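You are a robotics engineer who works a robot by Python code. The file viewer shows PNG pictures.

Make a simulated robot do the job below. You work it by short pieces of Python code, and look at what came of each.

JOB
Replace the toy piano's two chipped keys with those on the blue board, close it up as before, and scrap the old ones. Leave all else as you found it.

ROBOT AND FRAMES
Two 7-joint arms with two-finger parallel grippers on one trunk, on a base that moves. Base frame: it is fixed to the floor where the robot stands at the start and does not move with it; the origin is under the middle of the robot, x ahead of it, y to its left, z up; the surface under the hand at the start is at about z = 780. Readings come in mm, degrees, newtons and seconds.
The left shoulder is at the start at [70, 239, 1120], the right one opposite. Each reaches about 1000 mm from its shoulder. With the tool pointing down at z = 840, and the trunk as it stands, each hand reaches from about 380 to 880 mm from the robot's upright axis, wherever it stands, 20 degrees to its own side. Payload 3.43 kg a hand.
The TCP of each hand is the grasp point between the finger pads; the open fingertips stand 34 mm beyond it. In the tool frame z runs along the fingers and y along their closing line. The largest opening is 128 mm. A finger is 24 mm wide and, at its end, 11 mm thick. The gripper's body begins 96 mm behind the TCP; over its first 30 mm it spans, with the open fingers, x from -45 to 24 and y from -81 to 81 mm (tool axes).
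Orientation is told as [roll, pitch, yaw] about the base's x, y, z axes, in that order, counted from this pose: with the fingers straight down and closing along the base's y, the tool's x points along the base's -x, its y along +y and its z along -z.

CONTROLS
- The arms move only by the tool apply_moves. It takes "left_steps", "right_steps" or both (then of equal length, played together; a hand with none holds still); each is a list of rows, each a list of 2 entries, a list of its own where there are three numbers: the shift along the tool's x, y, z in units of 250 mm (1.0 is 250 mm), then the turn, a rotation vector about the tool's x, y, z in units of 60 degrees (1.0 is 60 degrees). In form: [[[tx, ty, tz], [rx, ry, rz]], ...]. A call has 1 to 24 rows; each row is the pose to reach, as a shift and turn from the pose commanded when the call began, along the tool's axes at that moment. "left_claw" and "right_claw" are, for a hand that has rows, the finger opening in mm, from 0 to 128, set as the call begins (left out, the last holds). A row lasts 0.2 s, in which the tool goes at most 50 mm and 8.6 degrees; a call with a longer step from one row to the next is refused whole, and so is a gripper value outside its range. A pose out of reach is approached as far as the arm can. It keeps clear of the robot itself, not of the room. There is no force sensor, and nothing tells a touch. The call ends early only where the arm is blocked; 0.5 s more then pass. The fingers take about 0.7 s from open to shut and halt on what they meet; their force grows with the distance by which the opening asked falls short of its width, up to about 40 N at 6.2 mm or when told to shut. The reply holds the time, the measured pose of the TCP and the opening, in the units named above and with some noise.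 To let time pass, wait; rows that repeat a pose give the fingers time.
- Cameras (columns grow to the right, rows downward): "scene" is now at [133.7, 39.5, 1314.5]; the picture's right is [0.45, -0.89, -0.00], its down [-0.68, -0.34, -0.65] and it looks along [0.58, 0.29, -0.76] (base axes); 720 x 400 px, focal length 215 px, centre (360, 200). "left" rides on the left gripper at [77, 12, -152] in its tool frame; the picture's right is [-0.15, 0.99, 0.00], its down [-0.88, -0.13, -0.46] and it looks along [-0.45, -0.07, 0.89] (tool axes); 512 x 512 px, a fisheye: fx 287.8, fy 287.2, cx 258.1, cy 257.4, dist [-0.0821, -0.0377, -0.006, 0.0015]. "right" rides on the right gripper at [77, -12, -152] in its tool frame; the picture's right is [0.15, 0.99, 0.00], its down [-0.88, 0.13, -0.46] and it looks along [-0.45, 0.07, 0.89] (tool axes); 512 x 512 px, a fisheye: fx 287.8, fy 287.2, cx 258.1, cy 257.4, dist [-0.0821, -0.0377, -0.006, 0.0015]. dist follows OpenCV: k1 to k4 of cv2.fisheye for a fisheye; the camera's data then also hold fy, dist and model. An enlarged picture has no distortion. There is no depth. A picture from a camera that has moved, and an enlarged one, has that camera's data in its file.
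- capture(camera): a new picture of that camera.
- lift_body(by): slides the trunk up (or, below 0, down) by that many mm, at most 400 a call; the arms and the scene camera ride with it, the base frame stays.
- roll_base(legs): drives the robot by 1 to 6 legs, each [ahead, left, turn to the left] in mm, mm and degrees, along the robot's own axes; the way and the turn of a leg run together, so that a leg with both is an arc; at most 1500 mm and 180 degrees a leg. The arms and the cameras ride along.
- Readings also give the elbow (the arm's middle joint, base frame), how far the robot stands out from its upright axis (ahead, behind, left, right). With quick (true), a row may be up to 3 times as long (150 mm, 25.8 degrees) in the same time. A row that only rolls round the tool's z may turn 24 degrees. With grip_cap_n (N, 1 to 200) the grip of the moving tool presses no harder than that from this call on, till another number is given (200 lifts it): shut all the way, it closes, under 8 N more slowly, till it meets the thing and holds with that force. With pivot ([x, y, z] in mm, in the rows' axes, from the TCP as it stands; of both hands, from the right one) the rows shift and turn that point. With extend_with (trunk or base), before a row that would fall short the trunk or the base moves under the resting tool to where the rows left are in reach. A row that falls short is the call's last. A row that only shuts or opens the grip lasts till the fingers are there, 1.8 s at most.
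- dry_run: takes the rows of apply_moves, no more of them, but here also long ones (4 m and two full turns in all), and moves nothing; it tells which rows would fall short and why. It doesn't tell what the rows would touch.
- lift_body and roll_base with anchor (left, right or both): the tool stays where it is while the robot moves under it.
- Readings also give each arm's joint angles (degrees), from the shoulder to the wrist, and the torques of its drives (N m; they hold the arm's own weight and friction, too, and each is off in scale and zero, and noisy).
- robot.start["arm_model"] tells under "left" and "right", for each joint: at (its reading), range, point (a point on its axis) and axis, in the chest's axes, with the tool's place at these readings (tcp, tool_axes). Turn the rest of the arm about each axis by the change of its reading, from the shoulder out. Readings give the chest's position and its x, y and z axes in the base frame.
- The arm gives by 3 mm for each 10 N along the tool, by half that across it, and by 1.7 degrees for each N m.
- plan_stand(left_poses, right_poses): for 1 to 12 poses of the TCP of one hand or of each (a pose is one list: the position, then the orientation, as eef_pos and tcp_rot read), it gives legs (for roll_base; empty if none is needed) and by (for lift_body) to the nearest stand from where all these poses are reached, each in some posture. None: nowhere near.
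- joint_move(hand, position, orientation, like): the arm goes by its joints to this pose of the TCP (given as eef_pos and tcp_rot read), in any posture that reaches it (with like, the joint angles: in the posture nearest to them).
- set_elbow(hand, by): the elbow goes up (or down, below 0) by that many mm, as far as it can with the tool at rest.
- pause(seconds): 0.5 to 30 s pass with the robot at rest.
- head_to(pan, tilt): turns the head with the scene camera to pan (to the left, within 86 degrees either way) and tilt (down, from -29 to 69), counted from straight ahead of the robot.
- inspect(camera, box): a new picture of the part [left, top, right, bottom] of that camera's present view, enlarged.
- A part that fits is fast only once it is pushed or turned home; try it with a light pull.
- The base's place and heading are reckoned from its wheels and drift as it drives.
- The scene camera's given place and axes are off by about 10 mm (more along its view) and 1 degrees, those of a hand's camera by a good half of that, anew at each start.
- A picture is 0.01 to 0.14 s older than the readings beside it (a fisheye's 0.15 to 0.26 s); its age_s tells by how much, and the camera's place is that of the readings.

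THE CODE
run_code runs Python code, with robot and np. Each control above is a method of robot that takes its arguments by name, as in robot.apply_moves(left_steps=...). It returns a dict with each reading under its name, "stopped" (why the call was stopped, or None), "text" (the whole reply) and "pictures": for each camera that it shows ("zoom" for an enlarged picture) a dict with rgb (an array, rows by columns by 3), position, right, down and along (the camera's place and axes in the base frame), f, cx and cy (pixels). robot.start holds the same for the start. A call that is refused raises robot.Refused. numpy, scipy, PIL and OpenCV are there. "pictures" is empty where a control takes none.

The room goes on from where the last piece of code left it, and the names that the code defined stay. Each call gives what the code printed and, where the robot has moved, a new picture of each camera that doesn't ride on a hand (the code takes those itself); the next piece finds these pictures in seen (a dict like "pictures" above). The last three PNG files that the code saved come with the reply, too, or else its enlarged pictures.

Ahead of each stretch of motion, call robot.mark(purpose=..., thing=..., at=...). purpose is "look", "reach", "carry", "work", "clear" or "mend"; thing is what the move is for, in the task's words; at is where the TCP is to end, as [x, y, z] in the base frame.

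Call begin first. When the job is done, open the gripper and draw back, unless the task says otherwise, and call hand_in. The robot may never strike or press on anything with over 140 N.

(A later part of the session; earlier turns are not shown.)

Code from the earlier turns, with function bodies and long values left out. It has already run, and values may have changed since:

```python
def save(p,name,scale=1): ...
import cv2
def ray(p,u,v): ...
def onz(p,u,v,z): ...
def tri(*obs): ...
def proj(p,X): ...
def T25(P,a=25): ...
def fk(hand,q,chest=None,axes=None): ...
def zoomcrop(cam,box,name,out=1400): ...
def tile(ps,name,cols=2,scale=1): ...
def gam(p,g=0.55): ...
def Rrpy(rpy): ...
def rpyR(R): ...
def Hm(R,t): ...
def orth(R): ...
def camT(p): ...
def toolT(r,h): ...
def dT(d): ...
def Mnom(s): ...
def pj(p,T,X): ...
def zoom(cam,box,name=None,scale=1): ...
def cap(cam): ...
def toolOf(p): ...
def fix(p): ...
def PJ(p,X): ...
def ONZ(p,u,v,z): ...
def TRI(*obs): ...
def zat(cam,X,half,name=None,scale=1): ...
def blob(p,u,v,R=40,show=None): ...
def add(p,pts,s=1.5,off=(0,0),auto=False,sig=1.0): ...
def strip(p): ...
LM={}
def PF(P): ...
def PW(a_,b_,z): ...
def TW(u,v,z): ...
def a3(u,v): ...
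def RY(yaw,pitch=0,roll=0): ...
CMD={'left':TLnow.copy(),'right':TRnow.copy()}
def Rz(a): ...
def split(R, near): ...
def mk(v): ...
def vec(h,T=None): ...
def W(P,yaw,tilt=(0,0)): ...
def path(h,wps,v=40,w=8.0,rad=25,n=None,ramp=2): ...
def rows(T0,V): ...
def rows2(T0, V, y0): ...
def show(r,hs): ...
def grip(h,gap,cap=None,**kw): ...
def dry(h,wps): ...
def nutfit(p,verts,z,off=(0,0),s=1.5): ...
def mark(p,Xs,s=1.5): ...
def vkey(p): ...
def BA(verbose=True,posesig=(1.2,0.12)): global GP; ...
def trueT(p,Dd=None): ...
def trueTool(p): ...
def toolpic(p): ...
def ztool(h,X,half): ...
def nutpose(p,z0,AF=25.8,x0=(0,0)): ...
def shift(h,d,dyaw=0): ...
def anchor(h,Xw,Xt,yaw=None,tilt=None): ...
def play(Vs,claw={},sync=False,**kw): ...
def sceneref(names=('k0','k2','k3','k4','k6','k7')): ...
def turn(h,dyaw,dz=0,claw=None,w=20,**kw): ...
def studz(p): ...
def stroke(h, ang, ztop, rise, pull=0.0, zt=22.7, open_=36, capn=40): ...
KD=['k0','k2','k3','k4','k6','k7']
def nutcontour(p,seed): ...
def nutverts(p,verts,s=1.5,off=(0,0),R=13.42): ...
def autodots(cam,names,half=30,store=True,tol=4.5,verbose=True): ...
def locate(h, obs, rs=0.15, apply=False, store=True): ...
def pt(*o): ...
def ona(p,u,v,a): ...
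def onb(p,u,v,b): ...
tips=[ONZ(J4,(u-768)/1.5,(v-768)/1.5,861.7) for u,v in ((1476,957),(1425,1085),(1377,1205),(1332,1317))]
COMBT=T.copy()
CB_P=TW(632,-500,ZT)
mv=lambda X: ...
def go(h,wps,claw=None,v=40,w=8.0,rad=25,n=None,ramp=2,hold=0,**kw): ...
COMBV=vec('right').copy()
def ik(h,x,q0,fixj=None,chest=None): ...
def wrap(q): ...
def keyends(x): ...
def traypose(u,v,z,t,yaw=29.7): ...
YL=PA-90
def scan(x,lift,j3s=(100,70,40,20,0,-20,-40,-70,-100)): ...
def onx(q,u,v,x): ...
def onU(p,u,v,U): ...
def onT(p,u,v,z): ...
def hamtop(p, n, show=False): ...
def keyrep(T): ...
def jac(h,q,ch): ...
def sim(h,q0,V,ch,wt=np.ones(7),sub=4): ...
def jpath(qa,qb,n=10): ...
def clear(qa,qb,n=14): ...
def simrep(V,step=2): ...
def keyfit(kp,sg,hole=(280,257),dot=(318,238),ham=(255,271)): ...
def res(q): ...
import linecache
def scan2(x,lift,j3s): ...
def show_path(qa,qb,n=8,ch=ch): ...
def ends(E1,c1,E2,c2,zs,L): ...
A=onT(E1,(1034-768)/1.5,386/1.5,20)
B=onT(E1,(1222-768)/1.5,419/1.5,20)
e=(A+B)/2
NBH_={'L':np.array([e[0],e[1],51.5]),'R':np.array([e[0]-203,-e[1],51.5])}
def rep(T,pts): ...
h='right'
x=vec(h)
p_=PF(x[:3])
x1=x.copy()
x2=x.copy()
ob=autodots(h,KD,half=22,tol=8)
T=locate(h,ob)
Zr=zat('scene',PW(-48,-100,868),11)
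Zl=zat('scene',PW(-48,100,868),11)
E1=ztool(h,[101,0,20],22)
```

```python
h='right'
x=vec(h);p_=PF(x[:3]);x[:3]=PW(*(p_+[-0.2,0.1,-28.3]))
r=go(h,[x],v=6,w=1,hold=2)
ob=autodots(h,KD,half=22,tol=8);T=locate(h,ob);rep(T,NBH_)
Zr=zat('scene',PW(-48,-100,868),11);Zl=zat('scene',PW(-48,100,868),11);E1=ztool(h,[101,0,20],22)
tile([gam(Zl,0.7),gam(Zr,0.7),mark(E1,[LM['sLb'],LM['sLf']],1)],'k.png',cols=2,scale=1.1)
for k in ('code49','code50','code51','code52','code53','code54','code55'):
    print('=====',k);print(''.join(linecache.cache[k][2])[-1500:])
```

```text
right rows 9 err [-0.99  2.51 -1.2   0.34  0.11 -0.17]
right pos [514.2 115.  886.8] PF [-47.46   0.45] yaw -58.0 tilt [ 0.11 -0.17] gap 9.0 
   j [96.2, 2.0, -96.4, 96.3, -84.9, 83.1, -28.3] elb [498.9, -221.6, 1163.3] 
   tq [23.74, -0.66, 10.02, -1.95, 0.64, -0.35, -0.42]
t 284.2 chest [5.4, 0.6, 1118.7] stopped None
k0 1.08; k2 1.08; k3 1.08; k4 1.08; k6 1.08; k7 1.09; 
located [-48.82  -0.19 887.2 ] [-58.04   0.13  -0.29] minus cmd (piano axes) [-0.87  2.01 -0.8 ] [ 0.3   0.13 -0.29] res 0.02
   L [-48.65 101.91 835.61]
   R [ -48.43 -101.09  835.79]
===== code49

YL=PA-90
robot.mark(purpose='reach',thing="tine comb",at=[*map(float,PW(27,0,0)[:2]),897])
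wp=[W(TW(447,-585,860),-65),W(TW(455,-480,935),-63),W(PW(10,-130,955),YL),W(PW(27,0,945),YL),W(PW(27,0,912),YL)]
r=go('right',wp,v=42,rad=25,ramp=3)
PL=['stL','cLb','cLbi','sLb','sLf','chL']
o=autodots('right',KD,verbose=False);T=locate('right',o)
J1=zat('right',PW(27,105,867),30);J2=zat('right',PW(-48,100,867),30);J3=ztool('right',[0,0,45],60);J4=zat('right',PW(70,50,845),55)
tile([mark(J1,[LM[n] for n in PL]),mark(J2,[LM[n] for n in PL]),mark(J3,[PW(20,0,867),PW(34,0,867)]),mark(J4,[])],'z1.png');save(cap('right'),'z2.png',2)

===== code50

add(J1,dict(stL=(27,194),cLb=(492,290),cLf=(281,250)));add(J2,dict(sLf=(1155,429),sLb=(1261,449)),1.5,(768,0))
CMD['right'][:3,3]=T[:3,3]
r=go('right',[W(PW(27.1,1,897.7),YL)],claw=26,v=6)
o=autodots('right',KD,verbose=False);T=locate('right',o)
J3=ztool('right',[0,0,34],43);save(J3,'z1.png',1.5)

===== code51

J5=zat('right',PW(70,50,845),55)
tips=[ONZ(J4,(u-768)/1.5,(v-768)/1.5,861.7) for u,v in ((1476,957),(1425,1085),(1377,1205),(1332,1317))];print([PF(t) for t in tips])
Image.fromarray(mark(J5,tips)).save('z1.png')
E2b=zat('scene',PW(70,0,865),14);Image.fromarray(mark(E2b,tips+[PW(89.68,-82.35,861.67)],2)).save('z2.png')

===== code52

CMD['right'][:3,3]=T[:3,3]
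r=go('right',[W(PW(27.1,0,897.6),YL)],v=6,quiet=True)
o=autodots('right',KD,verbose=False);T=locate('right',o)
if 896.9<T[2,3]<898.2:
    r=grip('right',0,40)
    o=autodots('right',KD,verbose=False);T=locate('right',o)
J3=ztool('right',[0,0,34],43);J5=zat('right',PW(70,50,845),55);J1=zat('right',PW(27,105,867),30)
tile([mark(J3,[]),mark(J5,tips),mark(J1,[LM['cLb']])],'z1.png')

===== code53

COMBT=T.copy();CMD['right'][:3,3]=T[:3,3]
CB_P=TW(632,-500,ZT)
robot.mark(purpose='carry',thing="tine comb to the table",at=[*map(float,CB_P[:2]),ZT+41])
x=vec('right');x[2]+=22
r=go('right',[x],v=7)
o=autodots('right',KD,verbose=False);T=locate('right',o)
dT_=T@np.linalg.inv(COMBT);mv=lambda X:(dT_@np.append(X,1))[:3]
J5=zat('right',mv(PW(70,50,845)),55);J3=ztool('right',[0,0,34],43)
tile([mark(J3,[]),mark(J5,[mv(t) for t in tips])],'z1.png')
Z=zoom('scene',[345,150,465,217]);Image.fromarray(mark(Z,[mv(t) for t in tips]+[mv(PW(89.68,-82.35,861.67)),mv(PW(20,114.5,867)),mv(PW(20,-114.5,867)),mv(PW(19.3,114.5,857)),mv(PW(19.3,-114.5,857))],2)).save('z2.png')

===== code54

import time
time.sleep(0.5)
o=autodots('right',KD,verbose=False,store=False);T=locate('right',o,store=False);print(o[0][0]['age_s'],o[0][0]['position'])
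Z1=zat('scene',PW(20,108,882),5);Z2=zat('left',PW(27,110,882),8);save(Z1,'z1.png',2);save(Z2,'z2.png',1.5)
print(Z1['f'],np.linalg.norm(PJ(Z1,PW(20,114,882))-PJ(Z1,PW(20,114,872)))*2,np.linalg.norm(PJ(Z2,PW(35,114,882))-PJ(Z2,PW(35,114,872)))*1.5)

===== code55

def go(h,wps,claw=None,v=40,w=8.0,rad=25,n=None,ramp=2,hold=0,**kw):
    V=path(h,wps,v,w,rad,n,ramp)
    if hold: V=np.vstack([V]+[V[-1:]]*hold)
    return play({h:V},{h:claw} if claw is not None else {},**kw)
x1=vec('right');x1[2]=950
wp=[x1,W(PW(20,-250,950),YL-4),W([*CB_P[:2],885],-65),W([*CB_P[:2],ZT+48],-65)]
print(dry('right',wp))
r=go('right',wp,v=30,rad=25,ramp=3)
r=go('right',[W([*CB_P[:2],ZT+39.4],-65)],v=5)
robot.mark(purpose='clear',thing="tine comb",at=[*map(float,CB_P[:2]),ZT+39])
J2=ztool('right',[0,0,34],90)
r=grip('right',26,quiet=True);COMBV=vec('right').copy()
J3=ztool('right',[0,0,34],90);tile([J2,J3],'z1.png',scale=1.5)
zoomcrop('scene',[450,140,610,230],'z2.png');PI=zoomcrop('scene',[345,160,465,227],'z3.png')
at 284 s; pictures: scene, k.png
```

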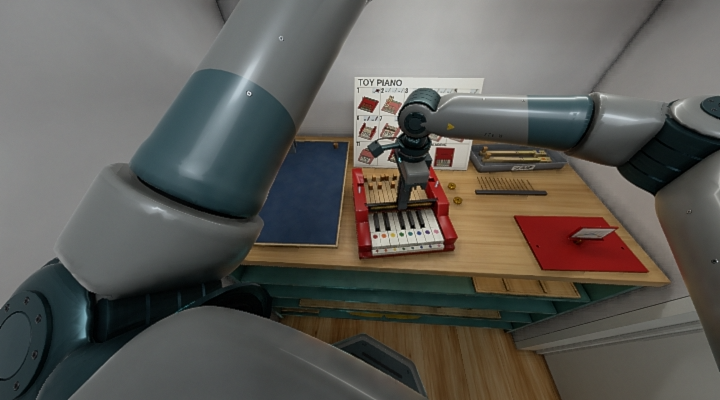

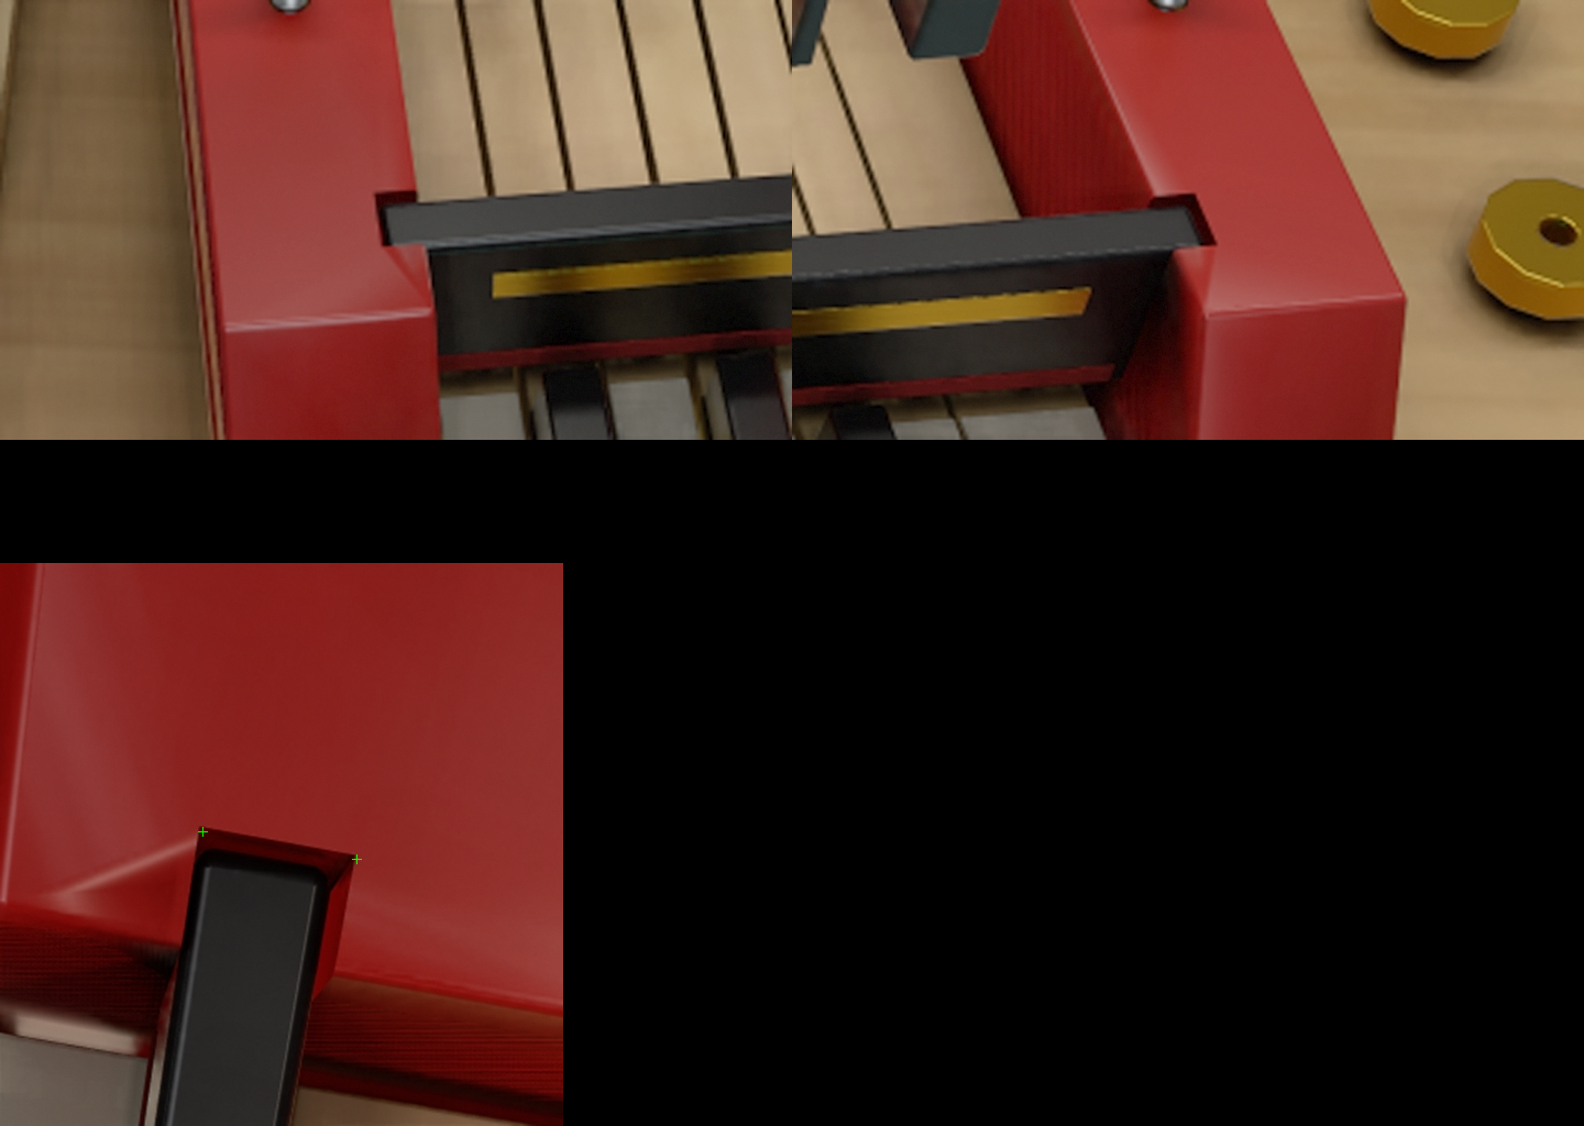

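```python
h='right'
robot.mark(purpose='clear',thing='name board, seated',at=[float(v) for v in PW(-48,0,940)])
r=grip(h,26,quiet=True)
print(sceneref().T)
robot.mark(purpose='reach',thing='tine comb',at=[float(v) for v in COMBV[:3]])
x=vec(h);x[2]=938
wps=[x,W(PW(-20,-230,940),YL-4),W([*CB_P[:2],900],-65),W([*CB_P[:2],870],-65)]
r=go(h,wps,v=42,rad=25,ramp=3,hold=2)
E1=ztool(h,[114.7,0,77],20);E2=ztool(h,[-114.7,0,77],16)
tile([gam(E1,0.7),gam(E2,0.7)],'k.png',scale=1.5);save(cap(h),'r.png',2)
zoomcrop('scene',[345,155,465,235],'s.png')
```

```text
[[ 0.09  0.   -0.01  0.01 -0.03 -0.02]
 [ 0.01  0.02  0.02  0.03  0.05  0.05]]
right rows 17 err [ 2.    1.16 -0.6   0.3  -0.13  0.05]
right pos [ 786.1 -184.9  869.4] PF [  23.63 -398.07] yaw -64.7 tilt [-0.13  0.05] gap 25.9 
   j [91.5, 19.0, -96.2, 54.2, -85.8, 86.0, -80.4] elb [484.5, -348.5, 1129.1] 
   tq [32.1, -0.62, 9.02, -2.2, -0.02, -0.44, -0.36]
t 288.4 chest [6.5, -0.4, 1120.1] stopped None
at 288 s; pictures: scene, k.png, r.png, s.png
```

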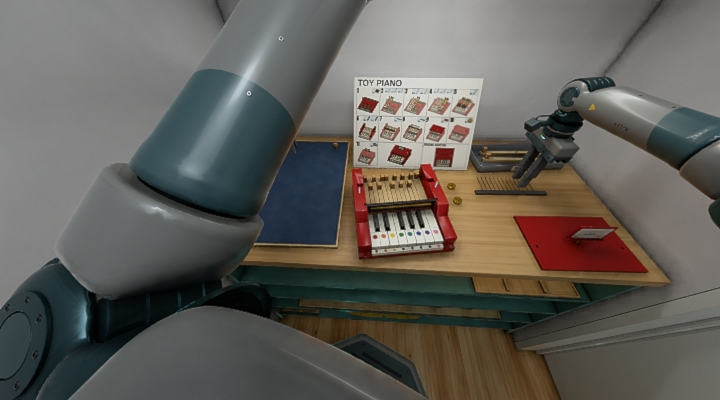

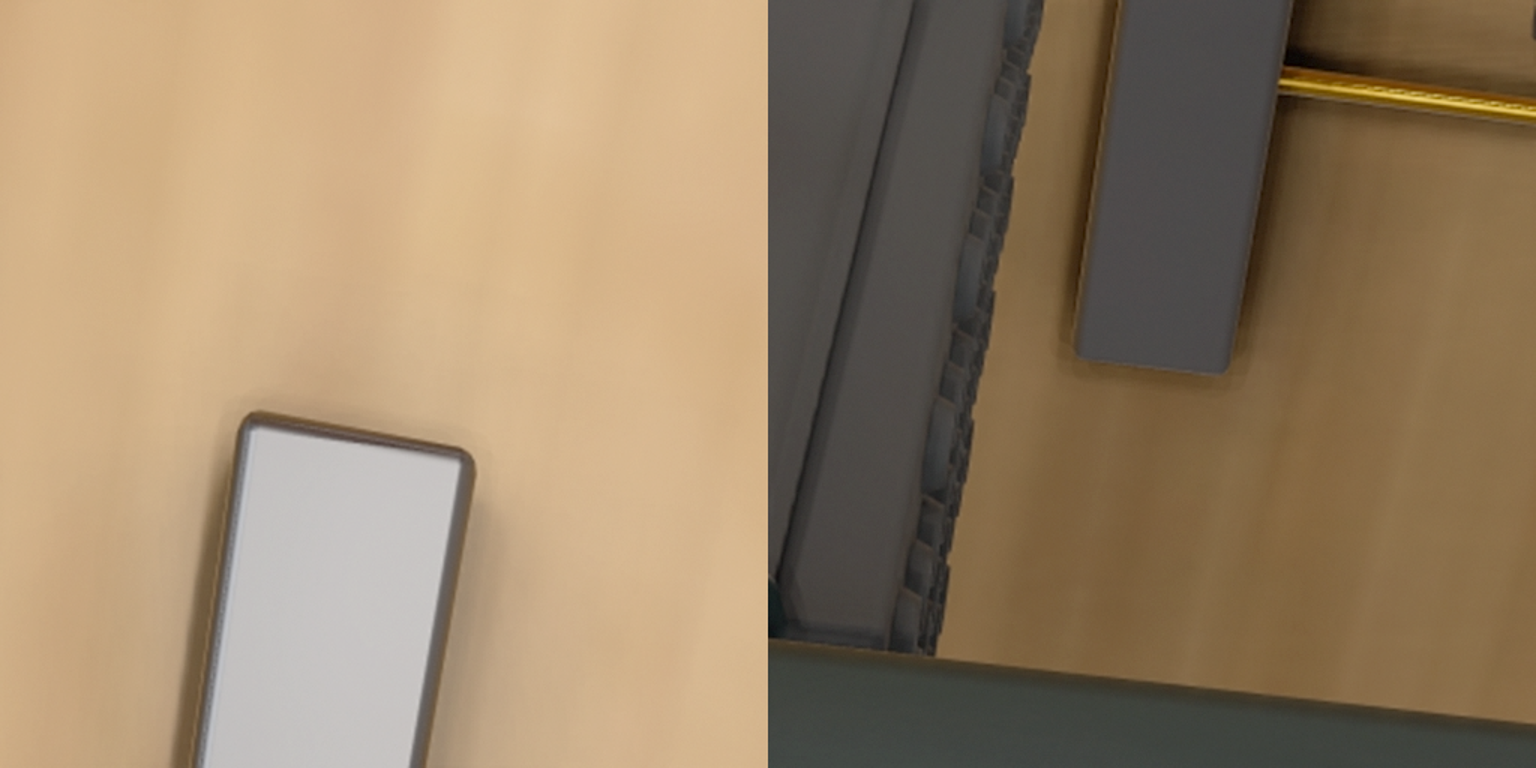

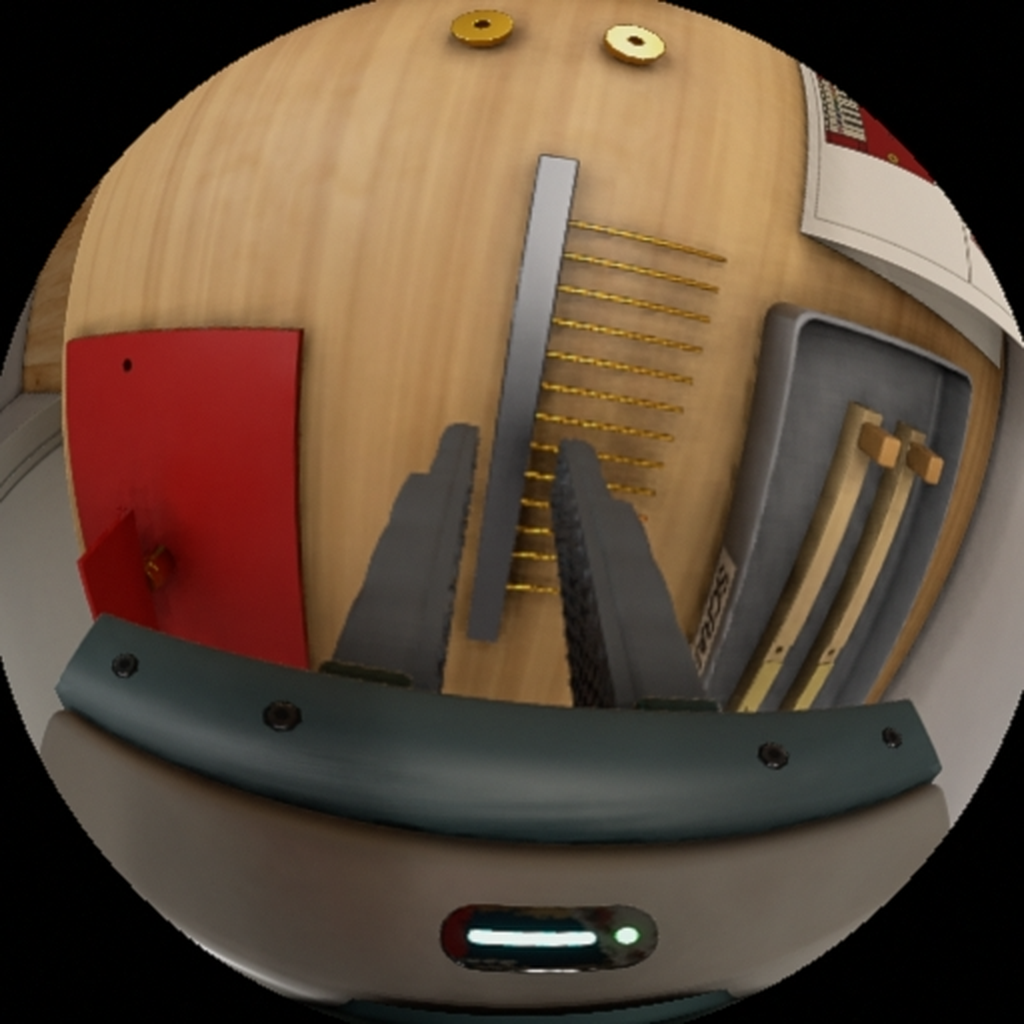

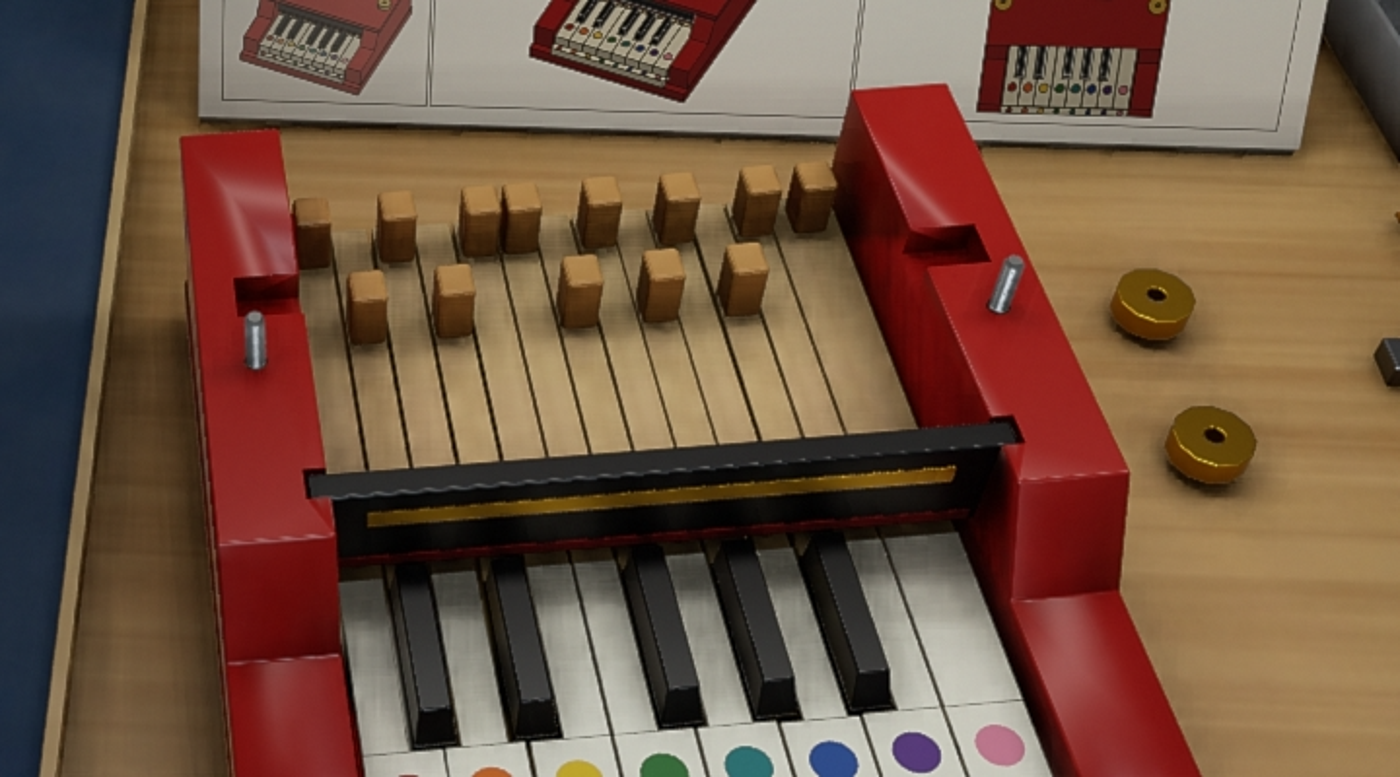

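```python
ends(E1,[(241,405),(480,449)],E2,[(1073,358),(1231,377)],(76,77,78,79,80,81),229.4)
print(COMBV,vec('right',COMBT),PF(COMBT[:3,3]))
for n in ('cLb','cLf','cLbi','cLfi','cRb','cRf','cRfi'): print(n,PF(LM[n]).round(2))
```

```text
76 [114.61  -0.24  76.  ] [-112.33   -0.4    76.  ] len 226.93 w 15.53 15.59 centre [ 1.14 -0.32 76.  ] ang 0.04
77 [114.8  -0.2  77. ] [-113.16   -0.36   77.  ] len 227.96 w 15.6 15.67 centre [ 0.82 -0.28 77.  ] ang 0.04
78 [114.99  -0.15  78.  ] [-113.99   -0.31   78.  ] len 228.98 w 15.67 15.74 centre [ 0.5  -0.23 78.  ] ang 0.04
79 [115.18  -0.11  79.  ] [-114.83   -0.27   79.  ] len 230.01 w 15.74 15.81 centre [ 0.18 -0.19 79.  ] ang 0.04
80 [115.37  -0.06  80.  ] [-115.66   -0.23   80.  ] len 231.04 w 15.81 15.88 centre [-0.15 -0.14 80.  ] ang 0.04
81 [115.56  -0.02  81.  ] [-116.5    -0.18   81.  ] len 232.06 w 15.88 15.95 centre [-0.47 -0.1  81.  ] ang 0.04
[ 784.1  -186.06  821.9   -65.      0.      0.  ] [578.63 154.77 896.83 -57.83   0.06  -0.17] [ 28.26  -0.07 896.83]
cLb [ 35.44 116.2  868.11]
cLf [ 18.59 116.16 868.22]
cLbi [ 35.62  96.08 867.4 ]
cLfi [ 18.52  95.98 867.08]
cRb [  35.54 -116.79  867.6 ]
cRf [  18.81 -116.46  867.84]
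cRfi [ 18.44 -96.31 867.68]
at 288 s; pictures: none, as the robot has not moved
```

```python
h='right'
F1=ztool(h,[70,80,83],32);F2=ztool(h,[15,72,83],30)
tile([F1,F2],'k.png',scale=1.5)
```

```text
at 288 s; pictures: k.png
```

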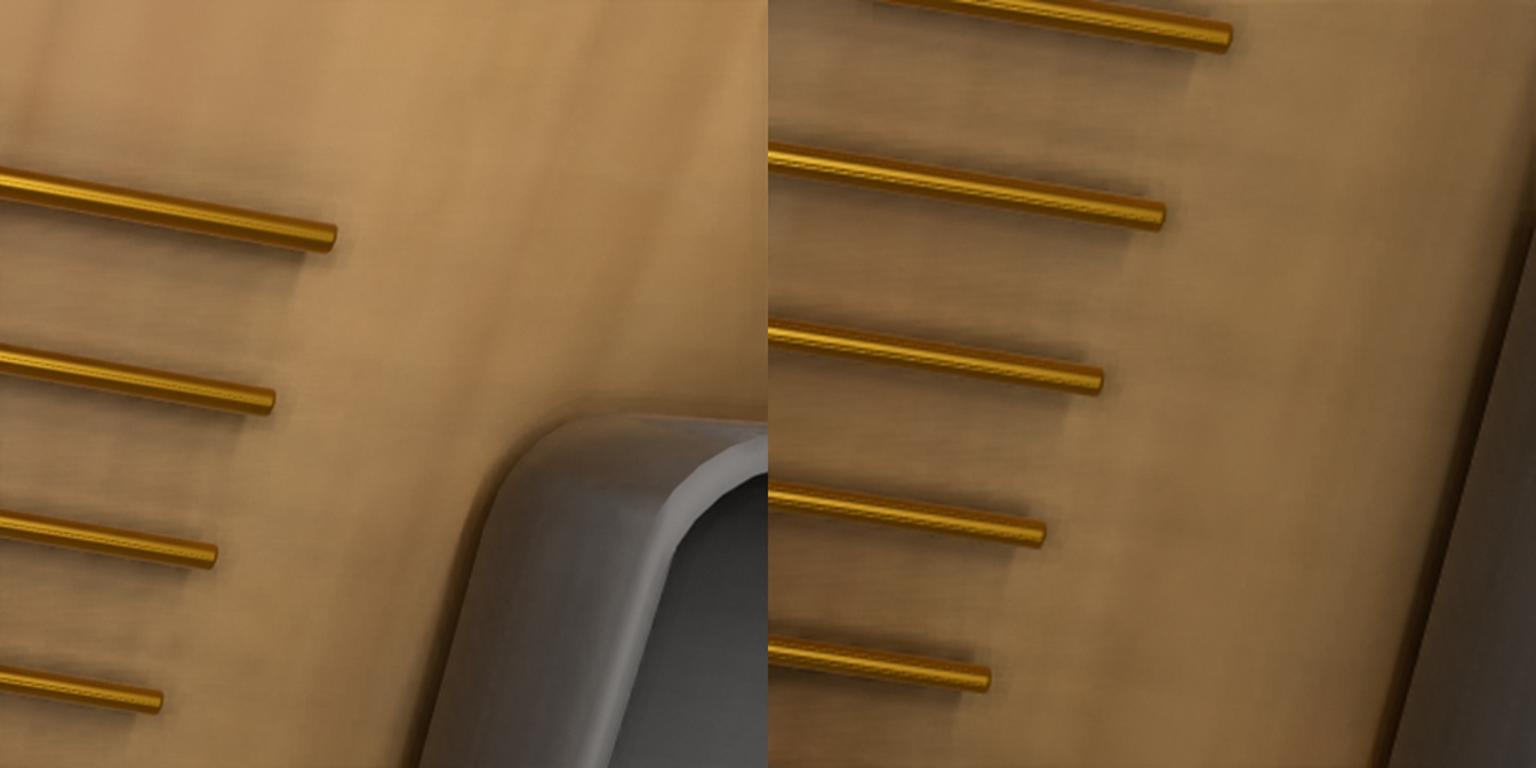

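```python
h='right'
print([PF(t).round(2) for t in tips])
zc=78.1
TP=[onT(F1,u/1.5,v/1.5,zc+5.3) for u,v in [(336,239),(275,403),(217,557),(162,703)]]+[onT(F2,(u-768)/1.5,v/1.5,zc+5.3) for u,v in [(1232,38),(1165,218),(1103,383),(1046,536),(991,681)]]
print(np.round(TP,2))
CE=[onT(E1,241/1.5,405/1.5,zc+0.3),onT(E1,480/1.5,449/1.5,zc+0.3)]
Pg=(CMD[h]@np.array([0.4,-0.2,zc-30.6,1]))[:3];print(Pg)
r=go(h,[W(Pg,-65)],v=16,ramp=3,hold=2)
G1=ztool(h,[114.7,0,31],22);G2=ztool(h,[60,78,36],50);G3=ztool(h,[0,0,34],43)
sh=np.array([0.4,-0.2,zc-30.6])
def tmark(p,Xs,s=1.5):
    im=cv2.resize(p['rgb'],None,fx=s,fy=s,interpolation=cv2.INTER_CUBIC)
    for X in Xs:
        u,v=proj(toolpic(p),X)*s;cv2.drawMarker(im,(int(u),int(v)),(0,255,0),cv2.MARKER_CROSS,9,1)
    return im
tile([tmark(G1,[c-sh for c in CE]),tmark(G2,[t-sh for t in TP]),tmark(G3,[])],'k.png',cols=2)
```

```text
[array([103.65,  87.12, 861.7 ]), array([102.7,  73. , 861.7]), array([101.71,  58.8 , 861.7 ]), array([100.71,  44.62, 861.7 ])]
[[ 86.51  75.16  83.4 ]
 [ 72.43  74.14  83.4 ]
 [ 58.37  73.05  83.4 ]
 [ 44.25  71.96  83.4 ]
 [ 44.43  71.97  83.4 ]
 [ 30.26  70.94  83.4 ]
 [ 16.53  69.89  83.4 ]
 [  3.13  68.91  83.4 ]
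 [-10.22  67.85  83.4 ]]
[ 783.75 -185.78  822.5 ]
right rows 8 err [ 1.25  3.28 -2.8   0.3  -0.18 -0.09]
right pos [ 785.  -182.5  819.7] PF [  23.97 -395.45] yaw -64.7 tilt [-0.18 -0.09] gap 25.9 
   j [87.9, 18.6, -96.9, 53.3, -87.3, 82.6, -80.7] elb [486.0, -340.3, 1100.4] 
   tq [32.1, -1.48, 9.03, -2.7, 0.06, -0.45, -0.45]
t 290.2 chest [6.5, -0.4, 1120.1] stopped None
at 290 s; pictures: scene, k.png
```

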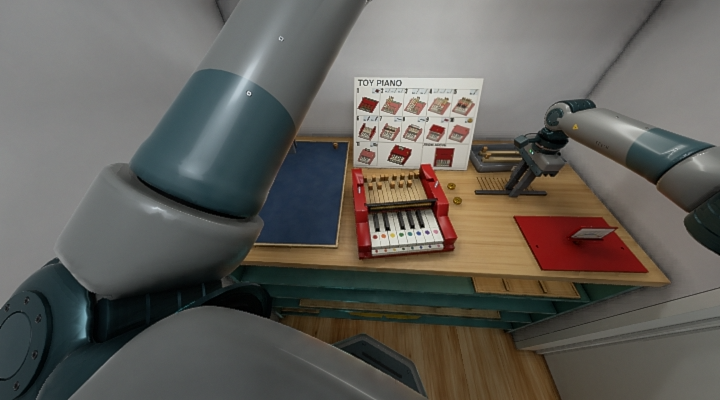

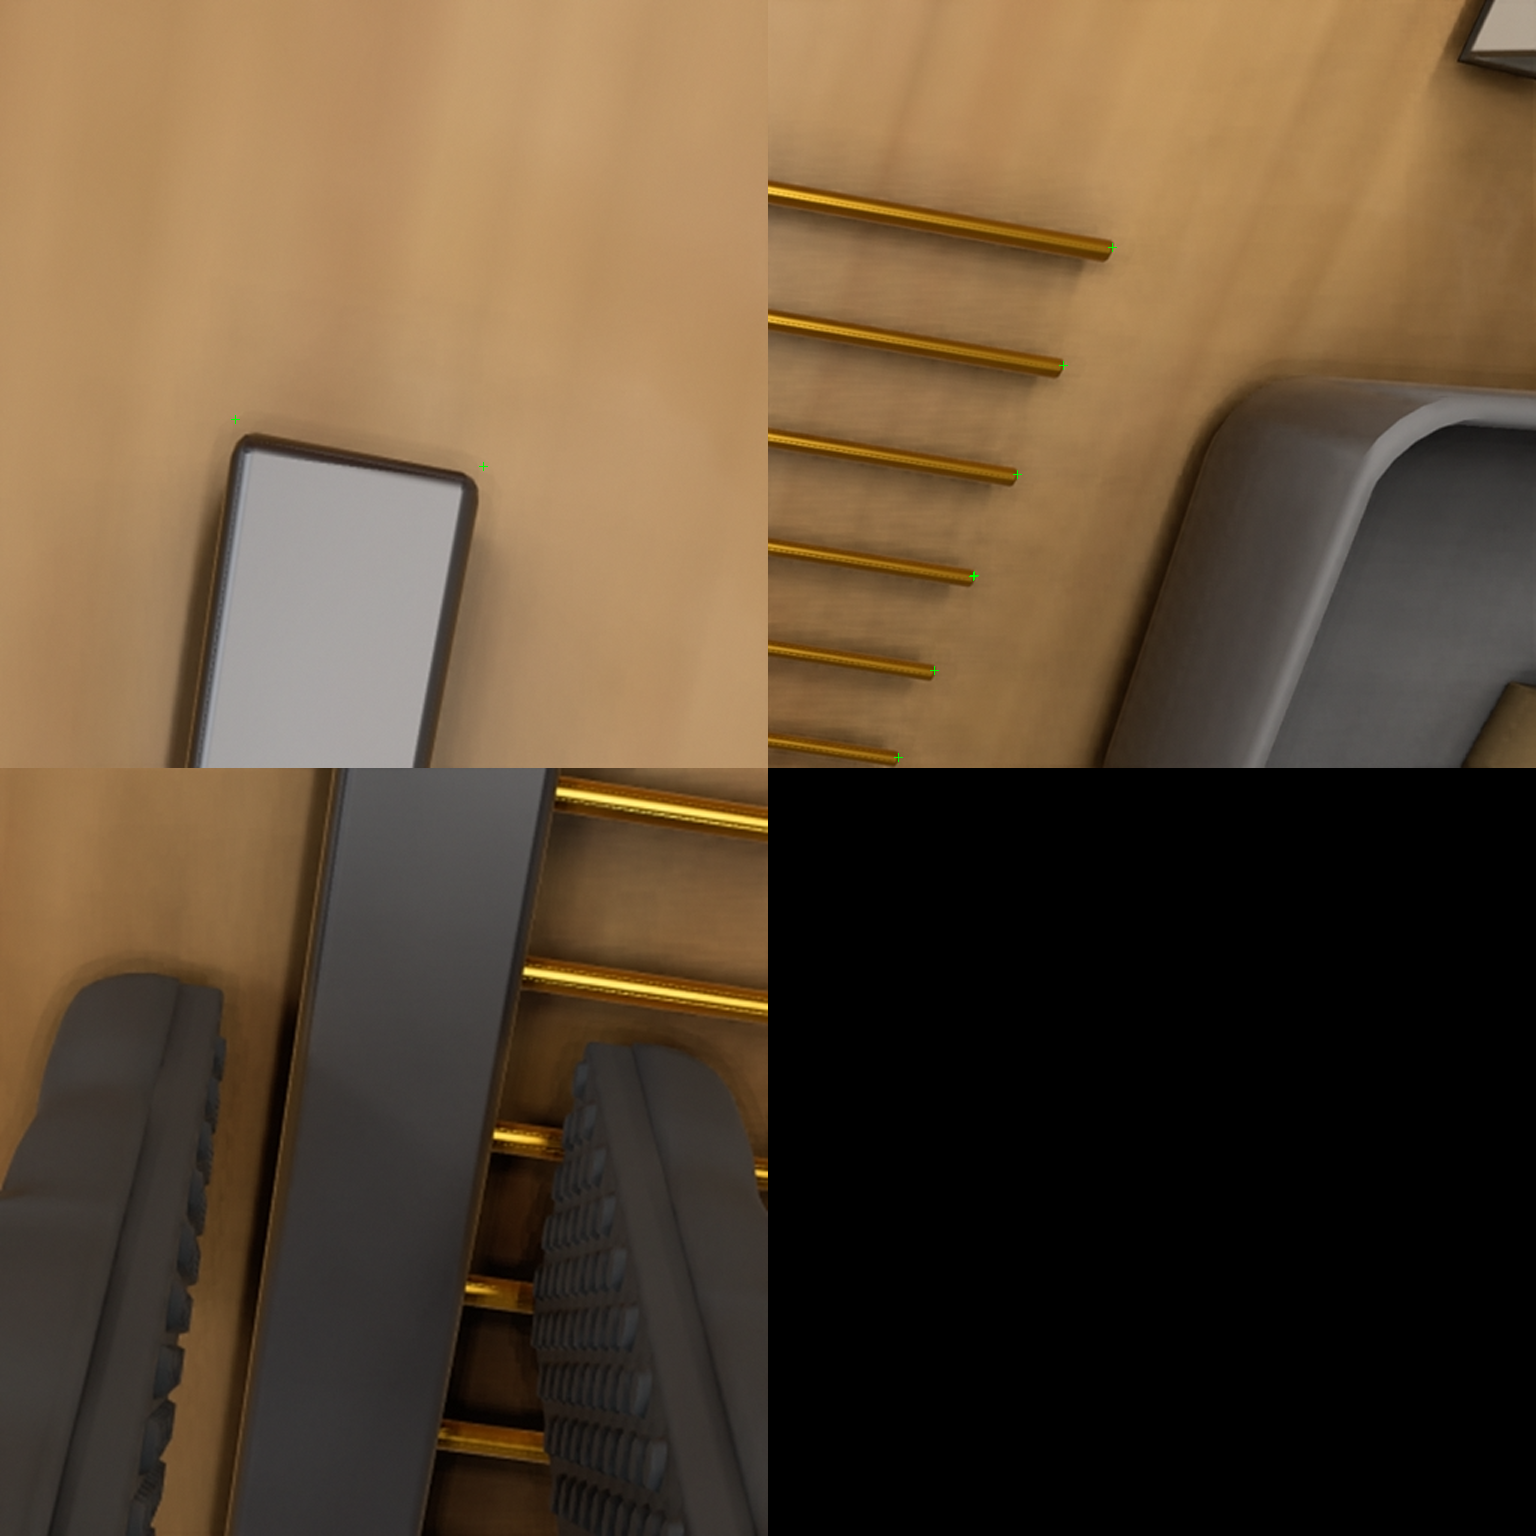

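```python
h='right'
x=vec(h);x[2]-=0.7
r=play({h:x[None]},{h:0},grip_cap_n=40,quiet=True)
if r['right_finger_gap']>17: r=grip(h,0,quiet=True)
print(r['right_finger_gap'])
sh=np.array([0.7,0.0,zc-29.9])
G1a=ztool(h,[114.7,0,31],22);G2a=ztool(h,[60,78,36],50)
robot.mark(purpose='carry',thing='tine comb to its notches in the piano',at=[float(v) for v in PW(27.1,0,897)])
x=vec(h);x[2]+=25
r=go(h,[x],v=9,hold=2)
G1=ztool(h,[114.7,0,31],22);G2=ztool(h,[60,78,36],50)
tile([tmark(G1a,[c-sh for c in CE]),tmark(G2a,[t-sh for t in TP]),tmark(G1,[c-sh for c in CE]),tmark(G2,[t-sh for t in TP])],'k.png',cols=2)
zoomcrop('scene',[460,160,570,221],'s.png')
```

```text
15.4
right rows 7 err [ 0.05  2.28 -0.9   0.3  -0.13  0.05]
right pos [ 783.8 -183.5  845.9] PF [  22.42 -395.66] yaw -64.7 tilt [-0.13  0.05] gap 15.4 
   j [89.7, 19.0, -96.4, 54.1, -86.7, 84.5, -80.3] elb [486.0, -346.5, 1114.7] 
   tq [35.17, -0.32, 9.78, -2.4, 0.12, -0.29, -0.36]
t 293.0 chest [6.8, -0.5, 1120.1] stopped None
at 293 s; pictures: scene, k.png, s.png
```

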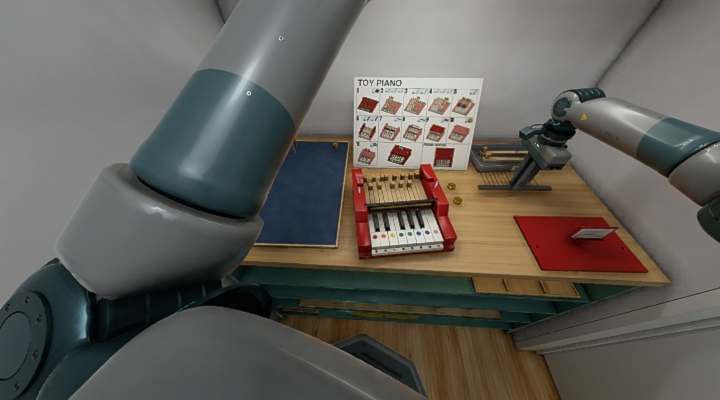

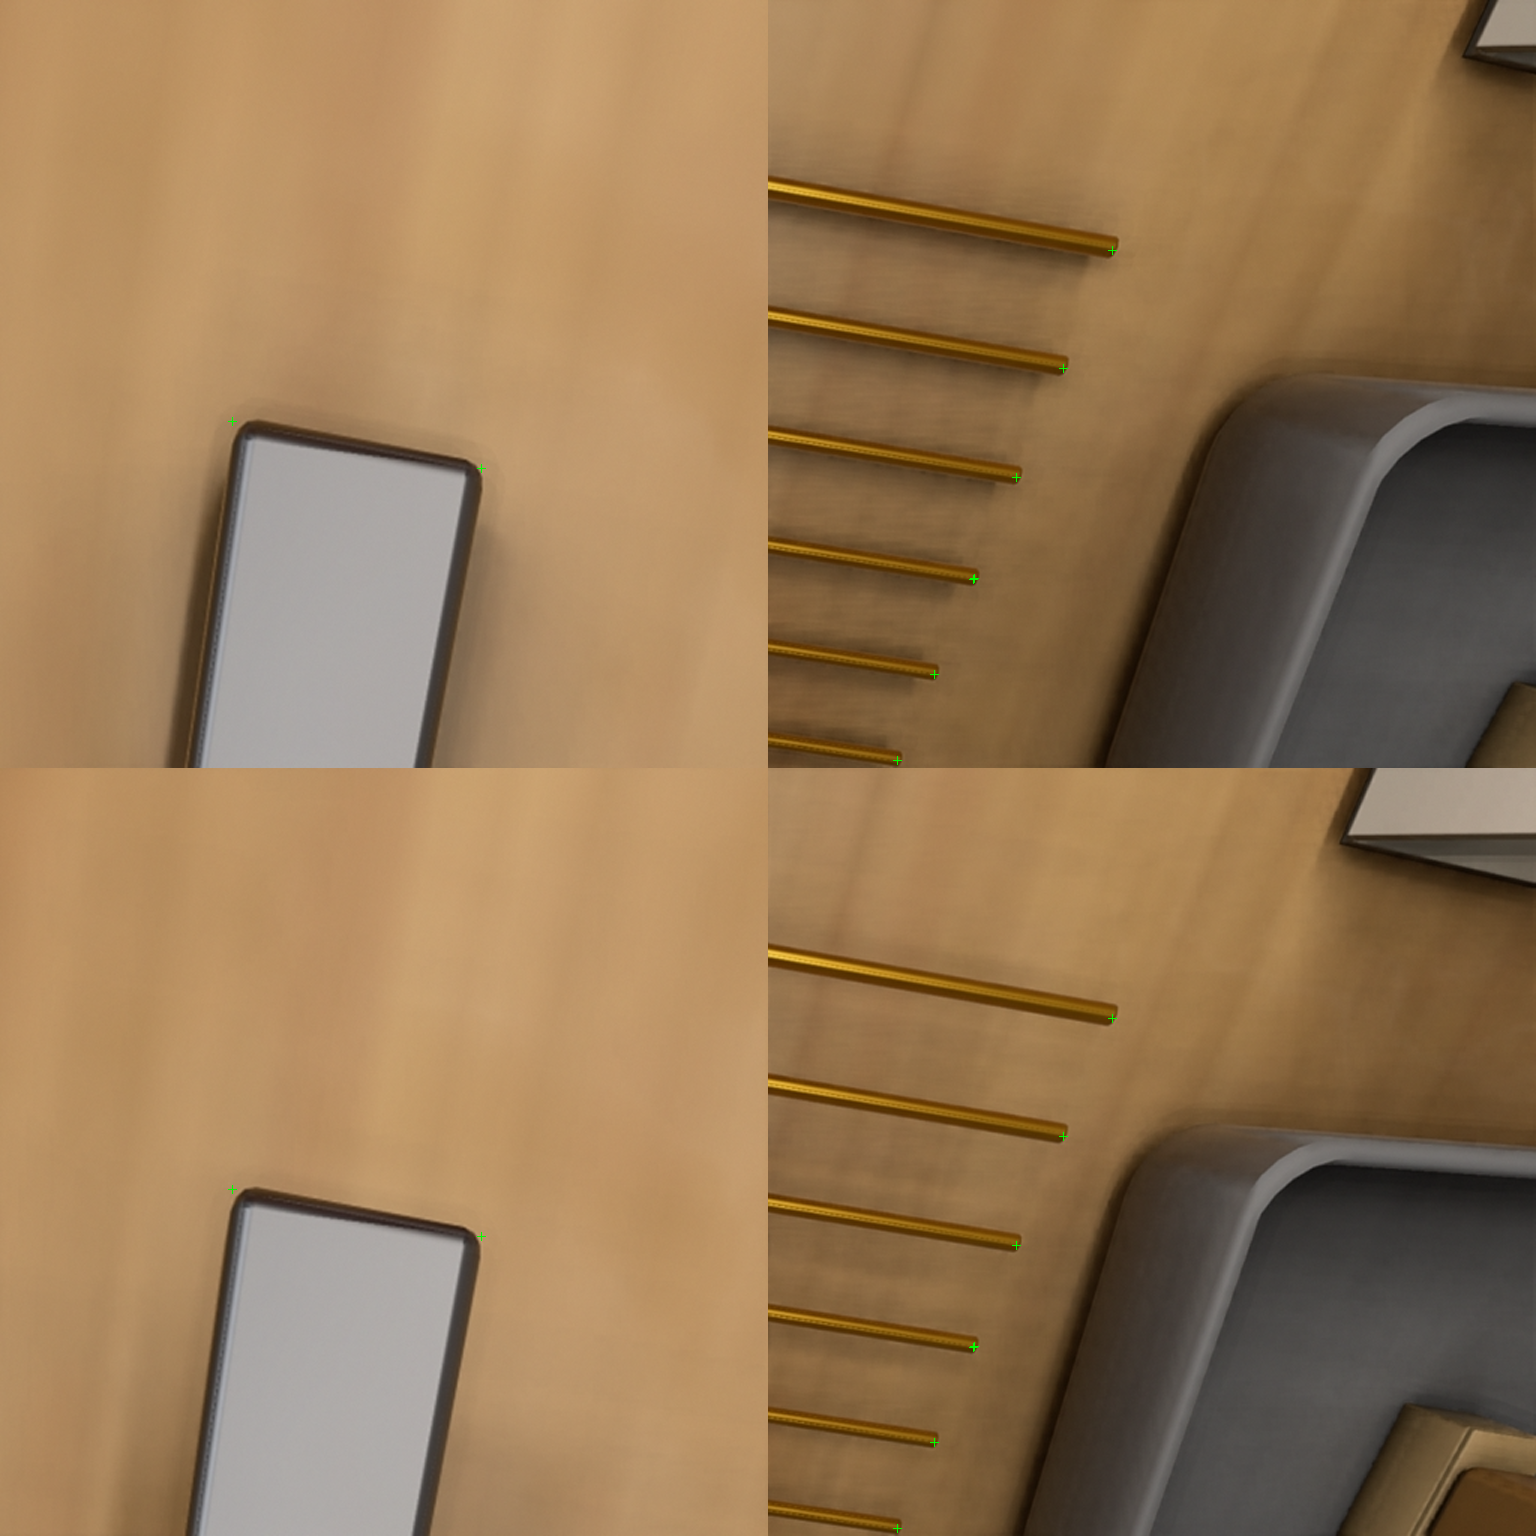

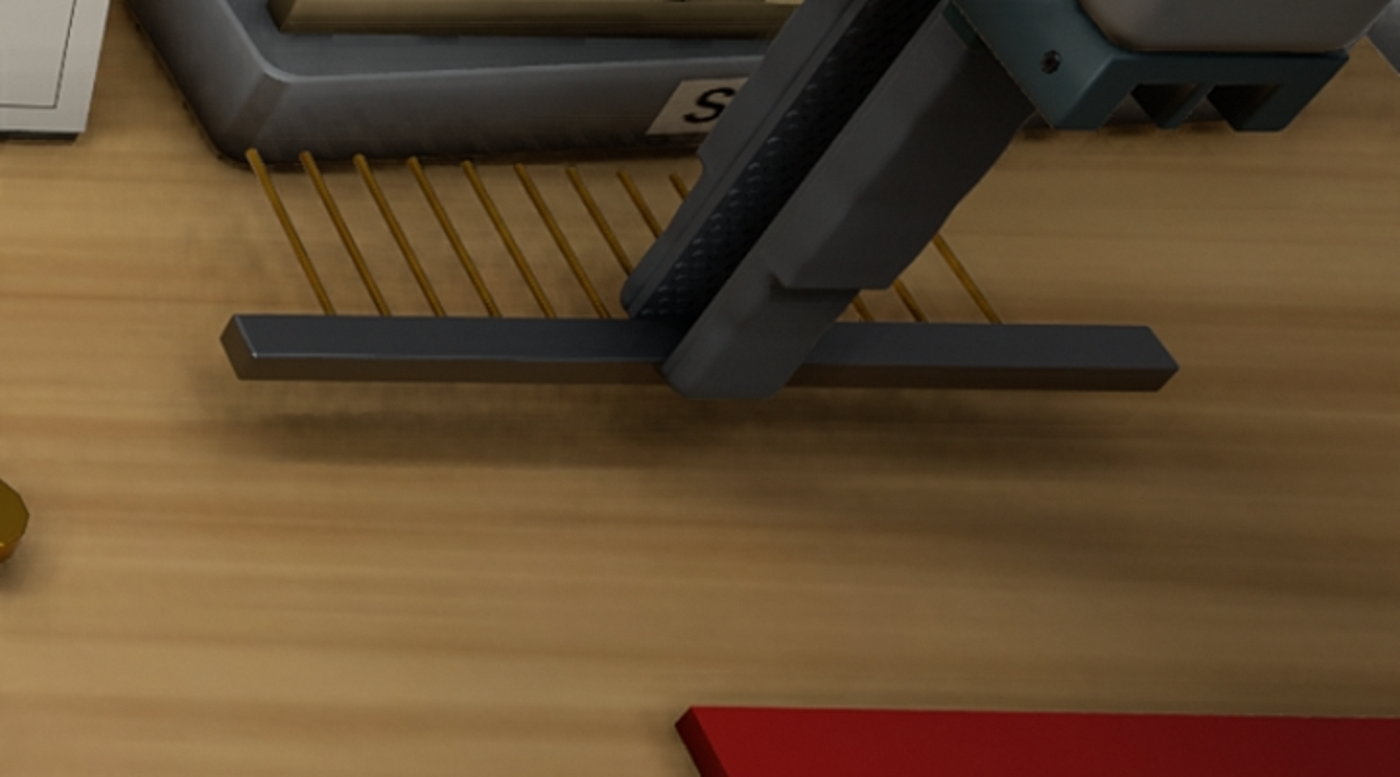

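```python
h='right'
x0=vec(h)
wps=[W(x0[:3]+[0,0,35],-65),W(PW(26,-260,945),YL-4),W(PW(27.1,0,945),YL),W(PW(27.1,0,914),YL)]
r=go(h,wps,v=30,rad=25,ramp=3,hold=2)
ob=autodots(h,KD,half=22,tol=8);T=locate(h,ob)
G1=ztool(h,[114.7,0,31],22);G2=ztool(h,[60,78,36],50);G4=zat(h,PW(15,110,872),35)
tile([tmark(G1,[c-sh for c in CE]),tmark(G2,[t-sh for t in TP]),mark(G4,[LM[n] for n in ('stL','cLb','cLf')])],'k.png',cols=2)
zoomcrop('scene',[345,150,465,225],'s.png')
```

```text
right rows 21 err [-0.11  1.68 -2.1   0.42 -0.05  0.08]
right pos [577.5 155.9 911.9] PF [27.9   1.48] yaw -57.5 tilt [-0.05  0.08] gap 15.4 
   j [96.7, -4.4, -94.6, 78.0, -82.6, 86.3, -40.6] elb [491.5, -172.7, 1166.8] 
   tq [29.13, 0.93, 11.76, -2.93, 0.04, -0.47, -0.44]
t 298.1 chest [6.2, 1.8, 1120.6] stopped None
k0 1.09; k2 1.09; k3 1.09; k4 1.09; k6 1.09; k7 1.09; 
located [ 26.09   1.68 912.21] [-57.61   0.1   -0.07] minus cmd (piano axes) [-1.01  1.68 -1.79] [ 0.31  0.1  -0.07] res 0.05
at 298 s; pictures: scene, k.png, s.png
```

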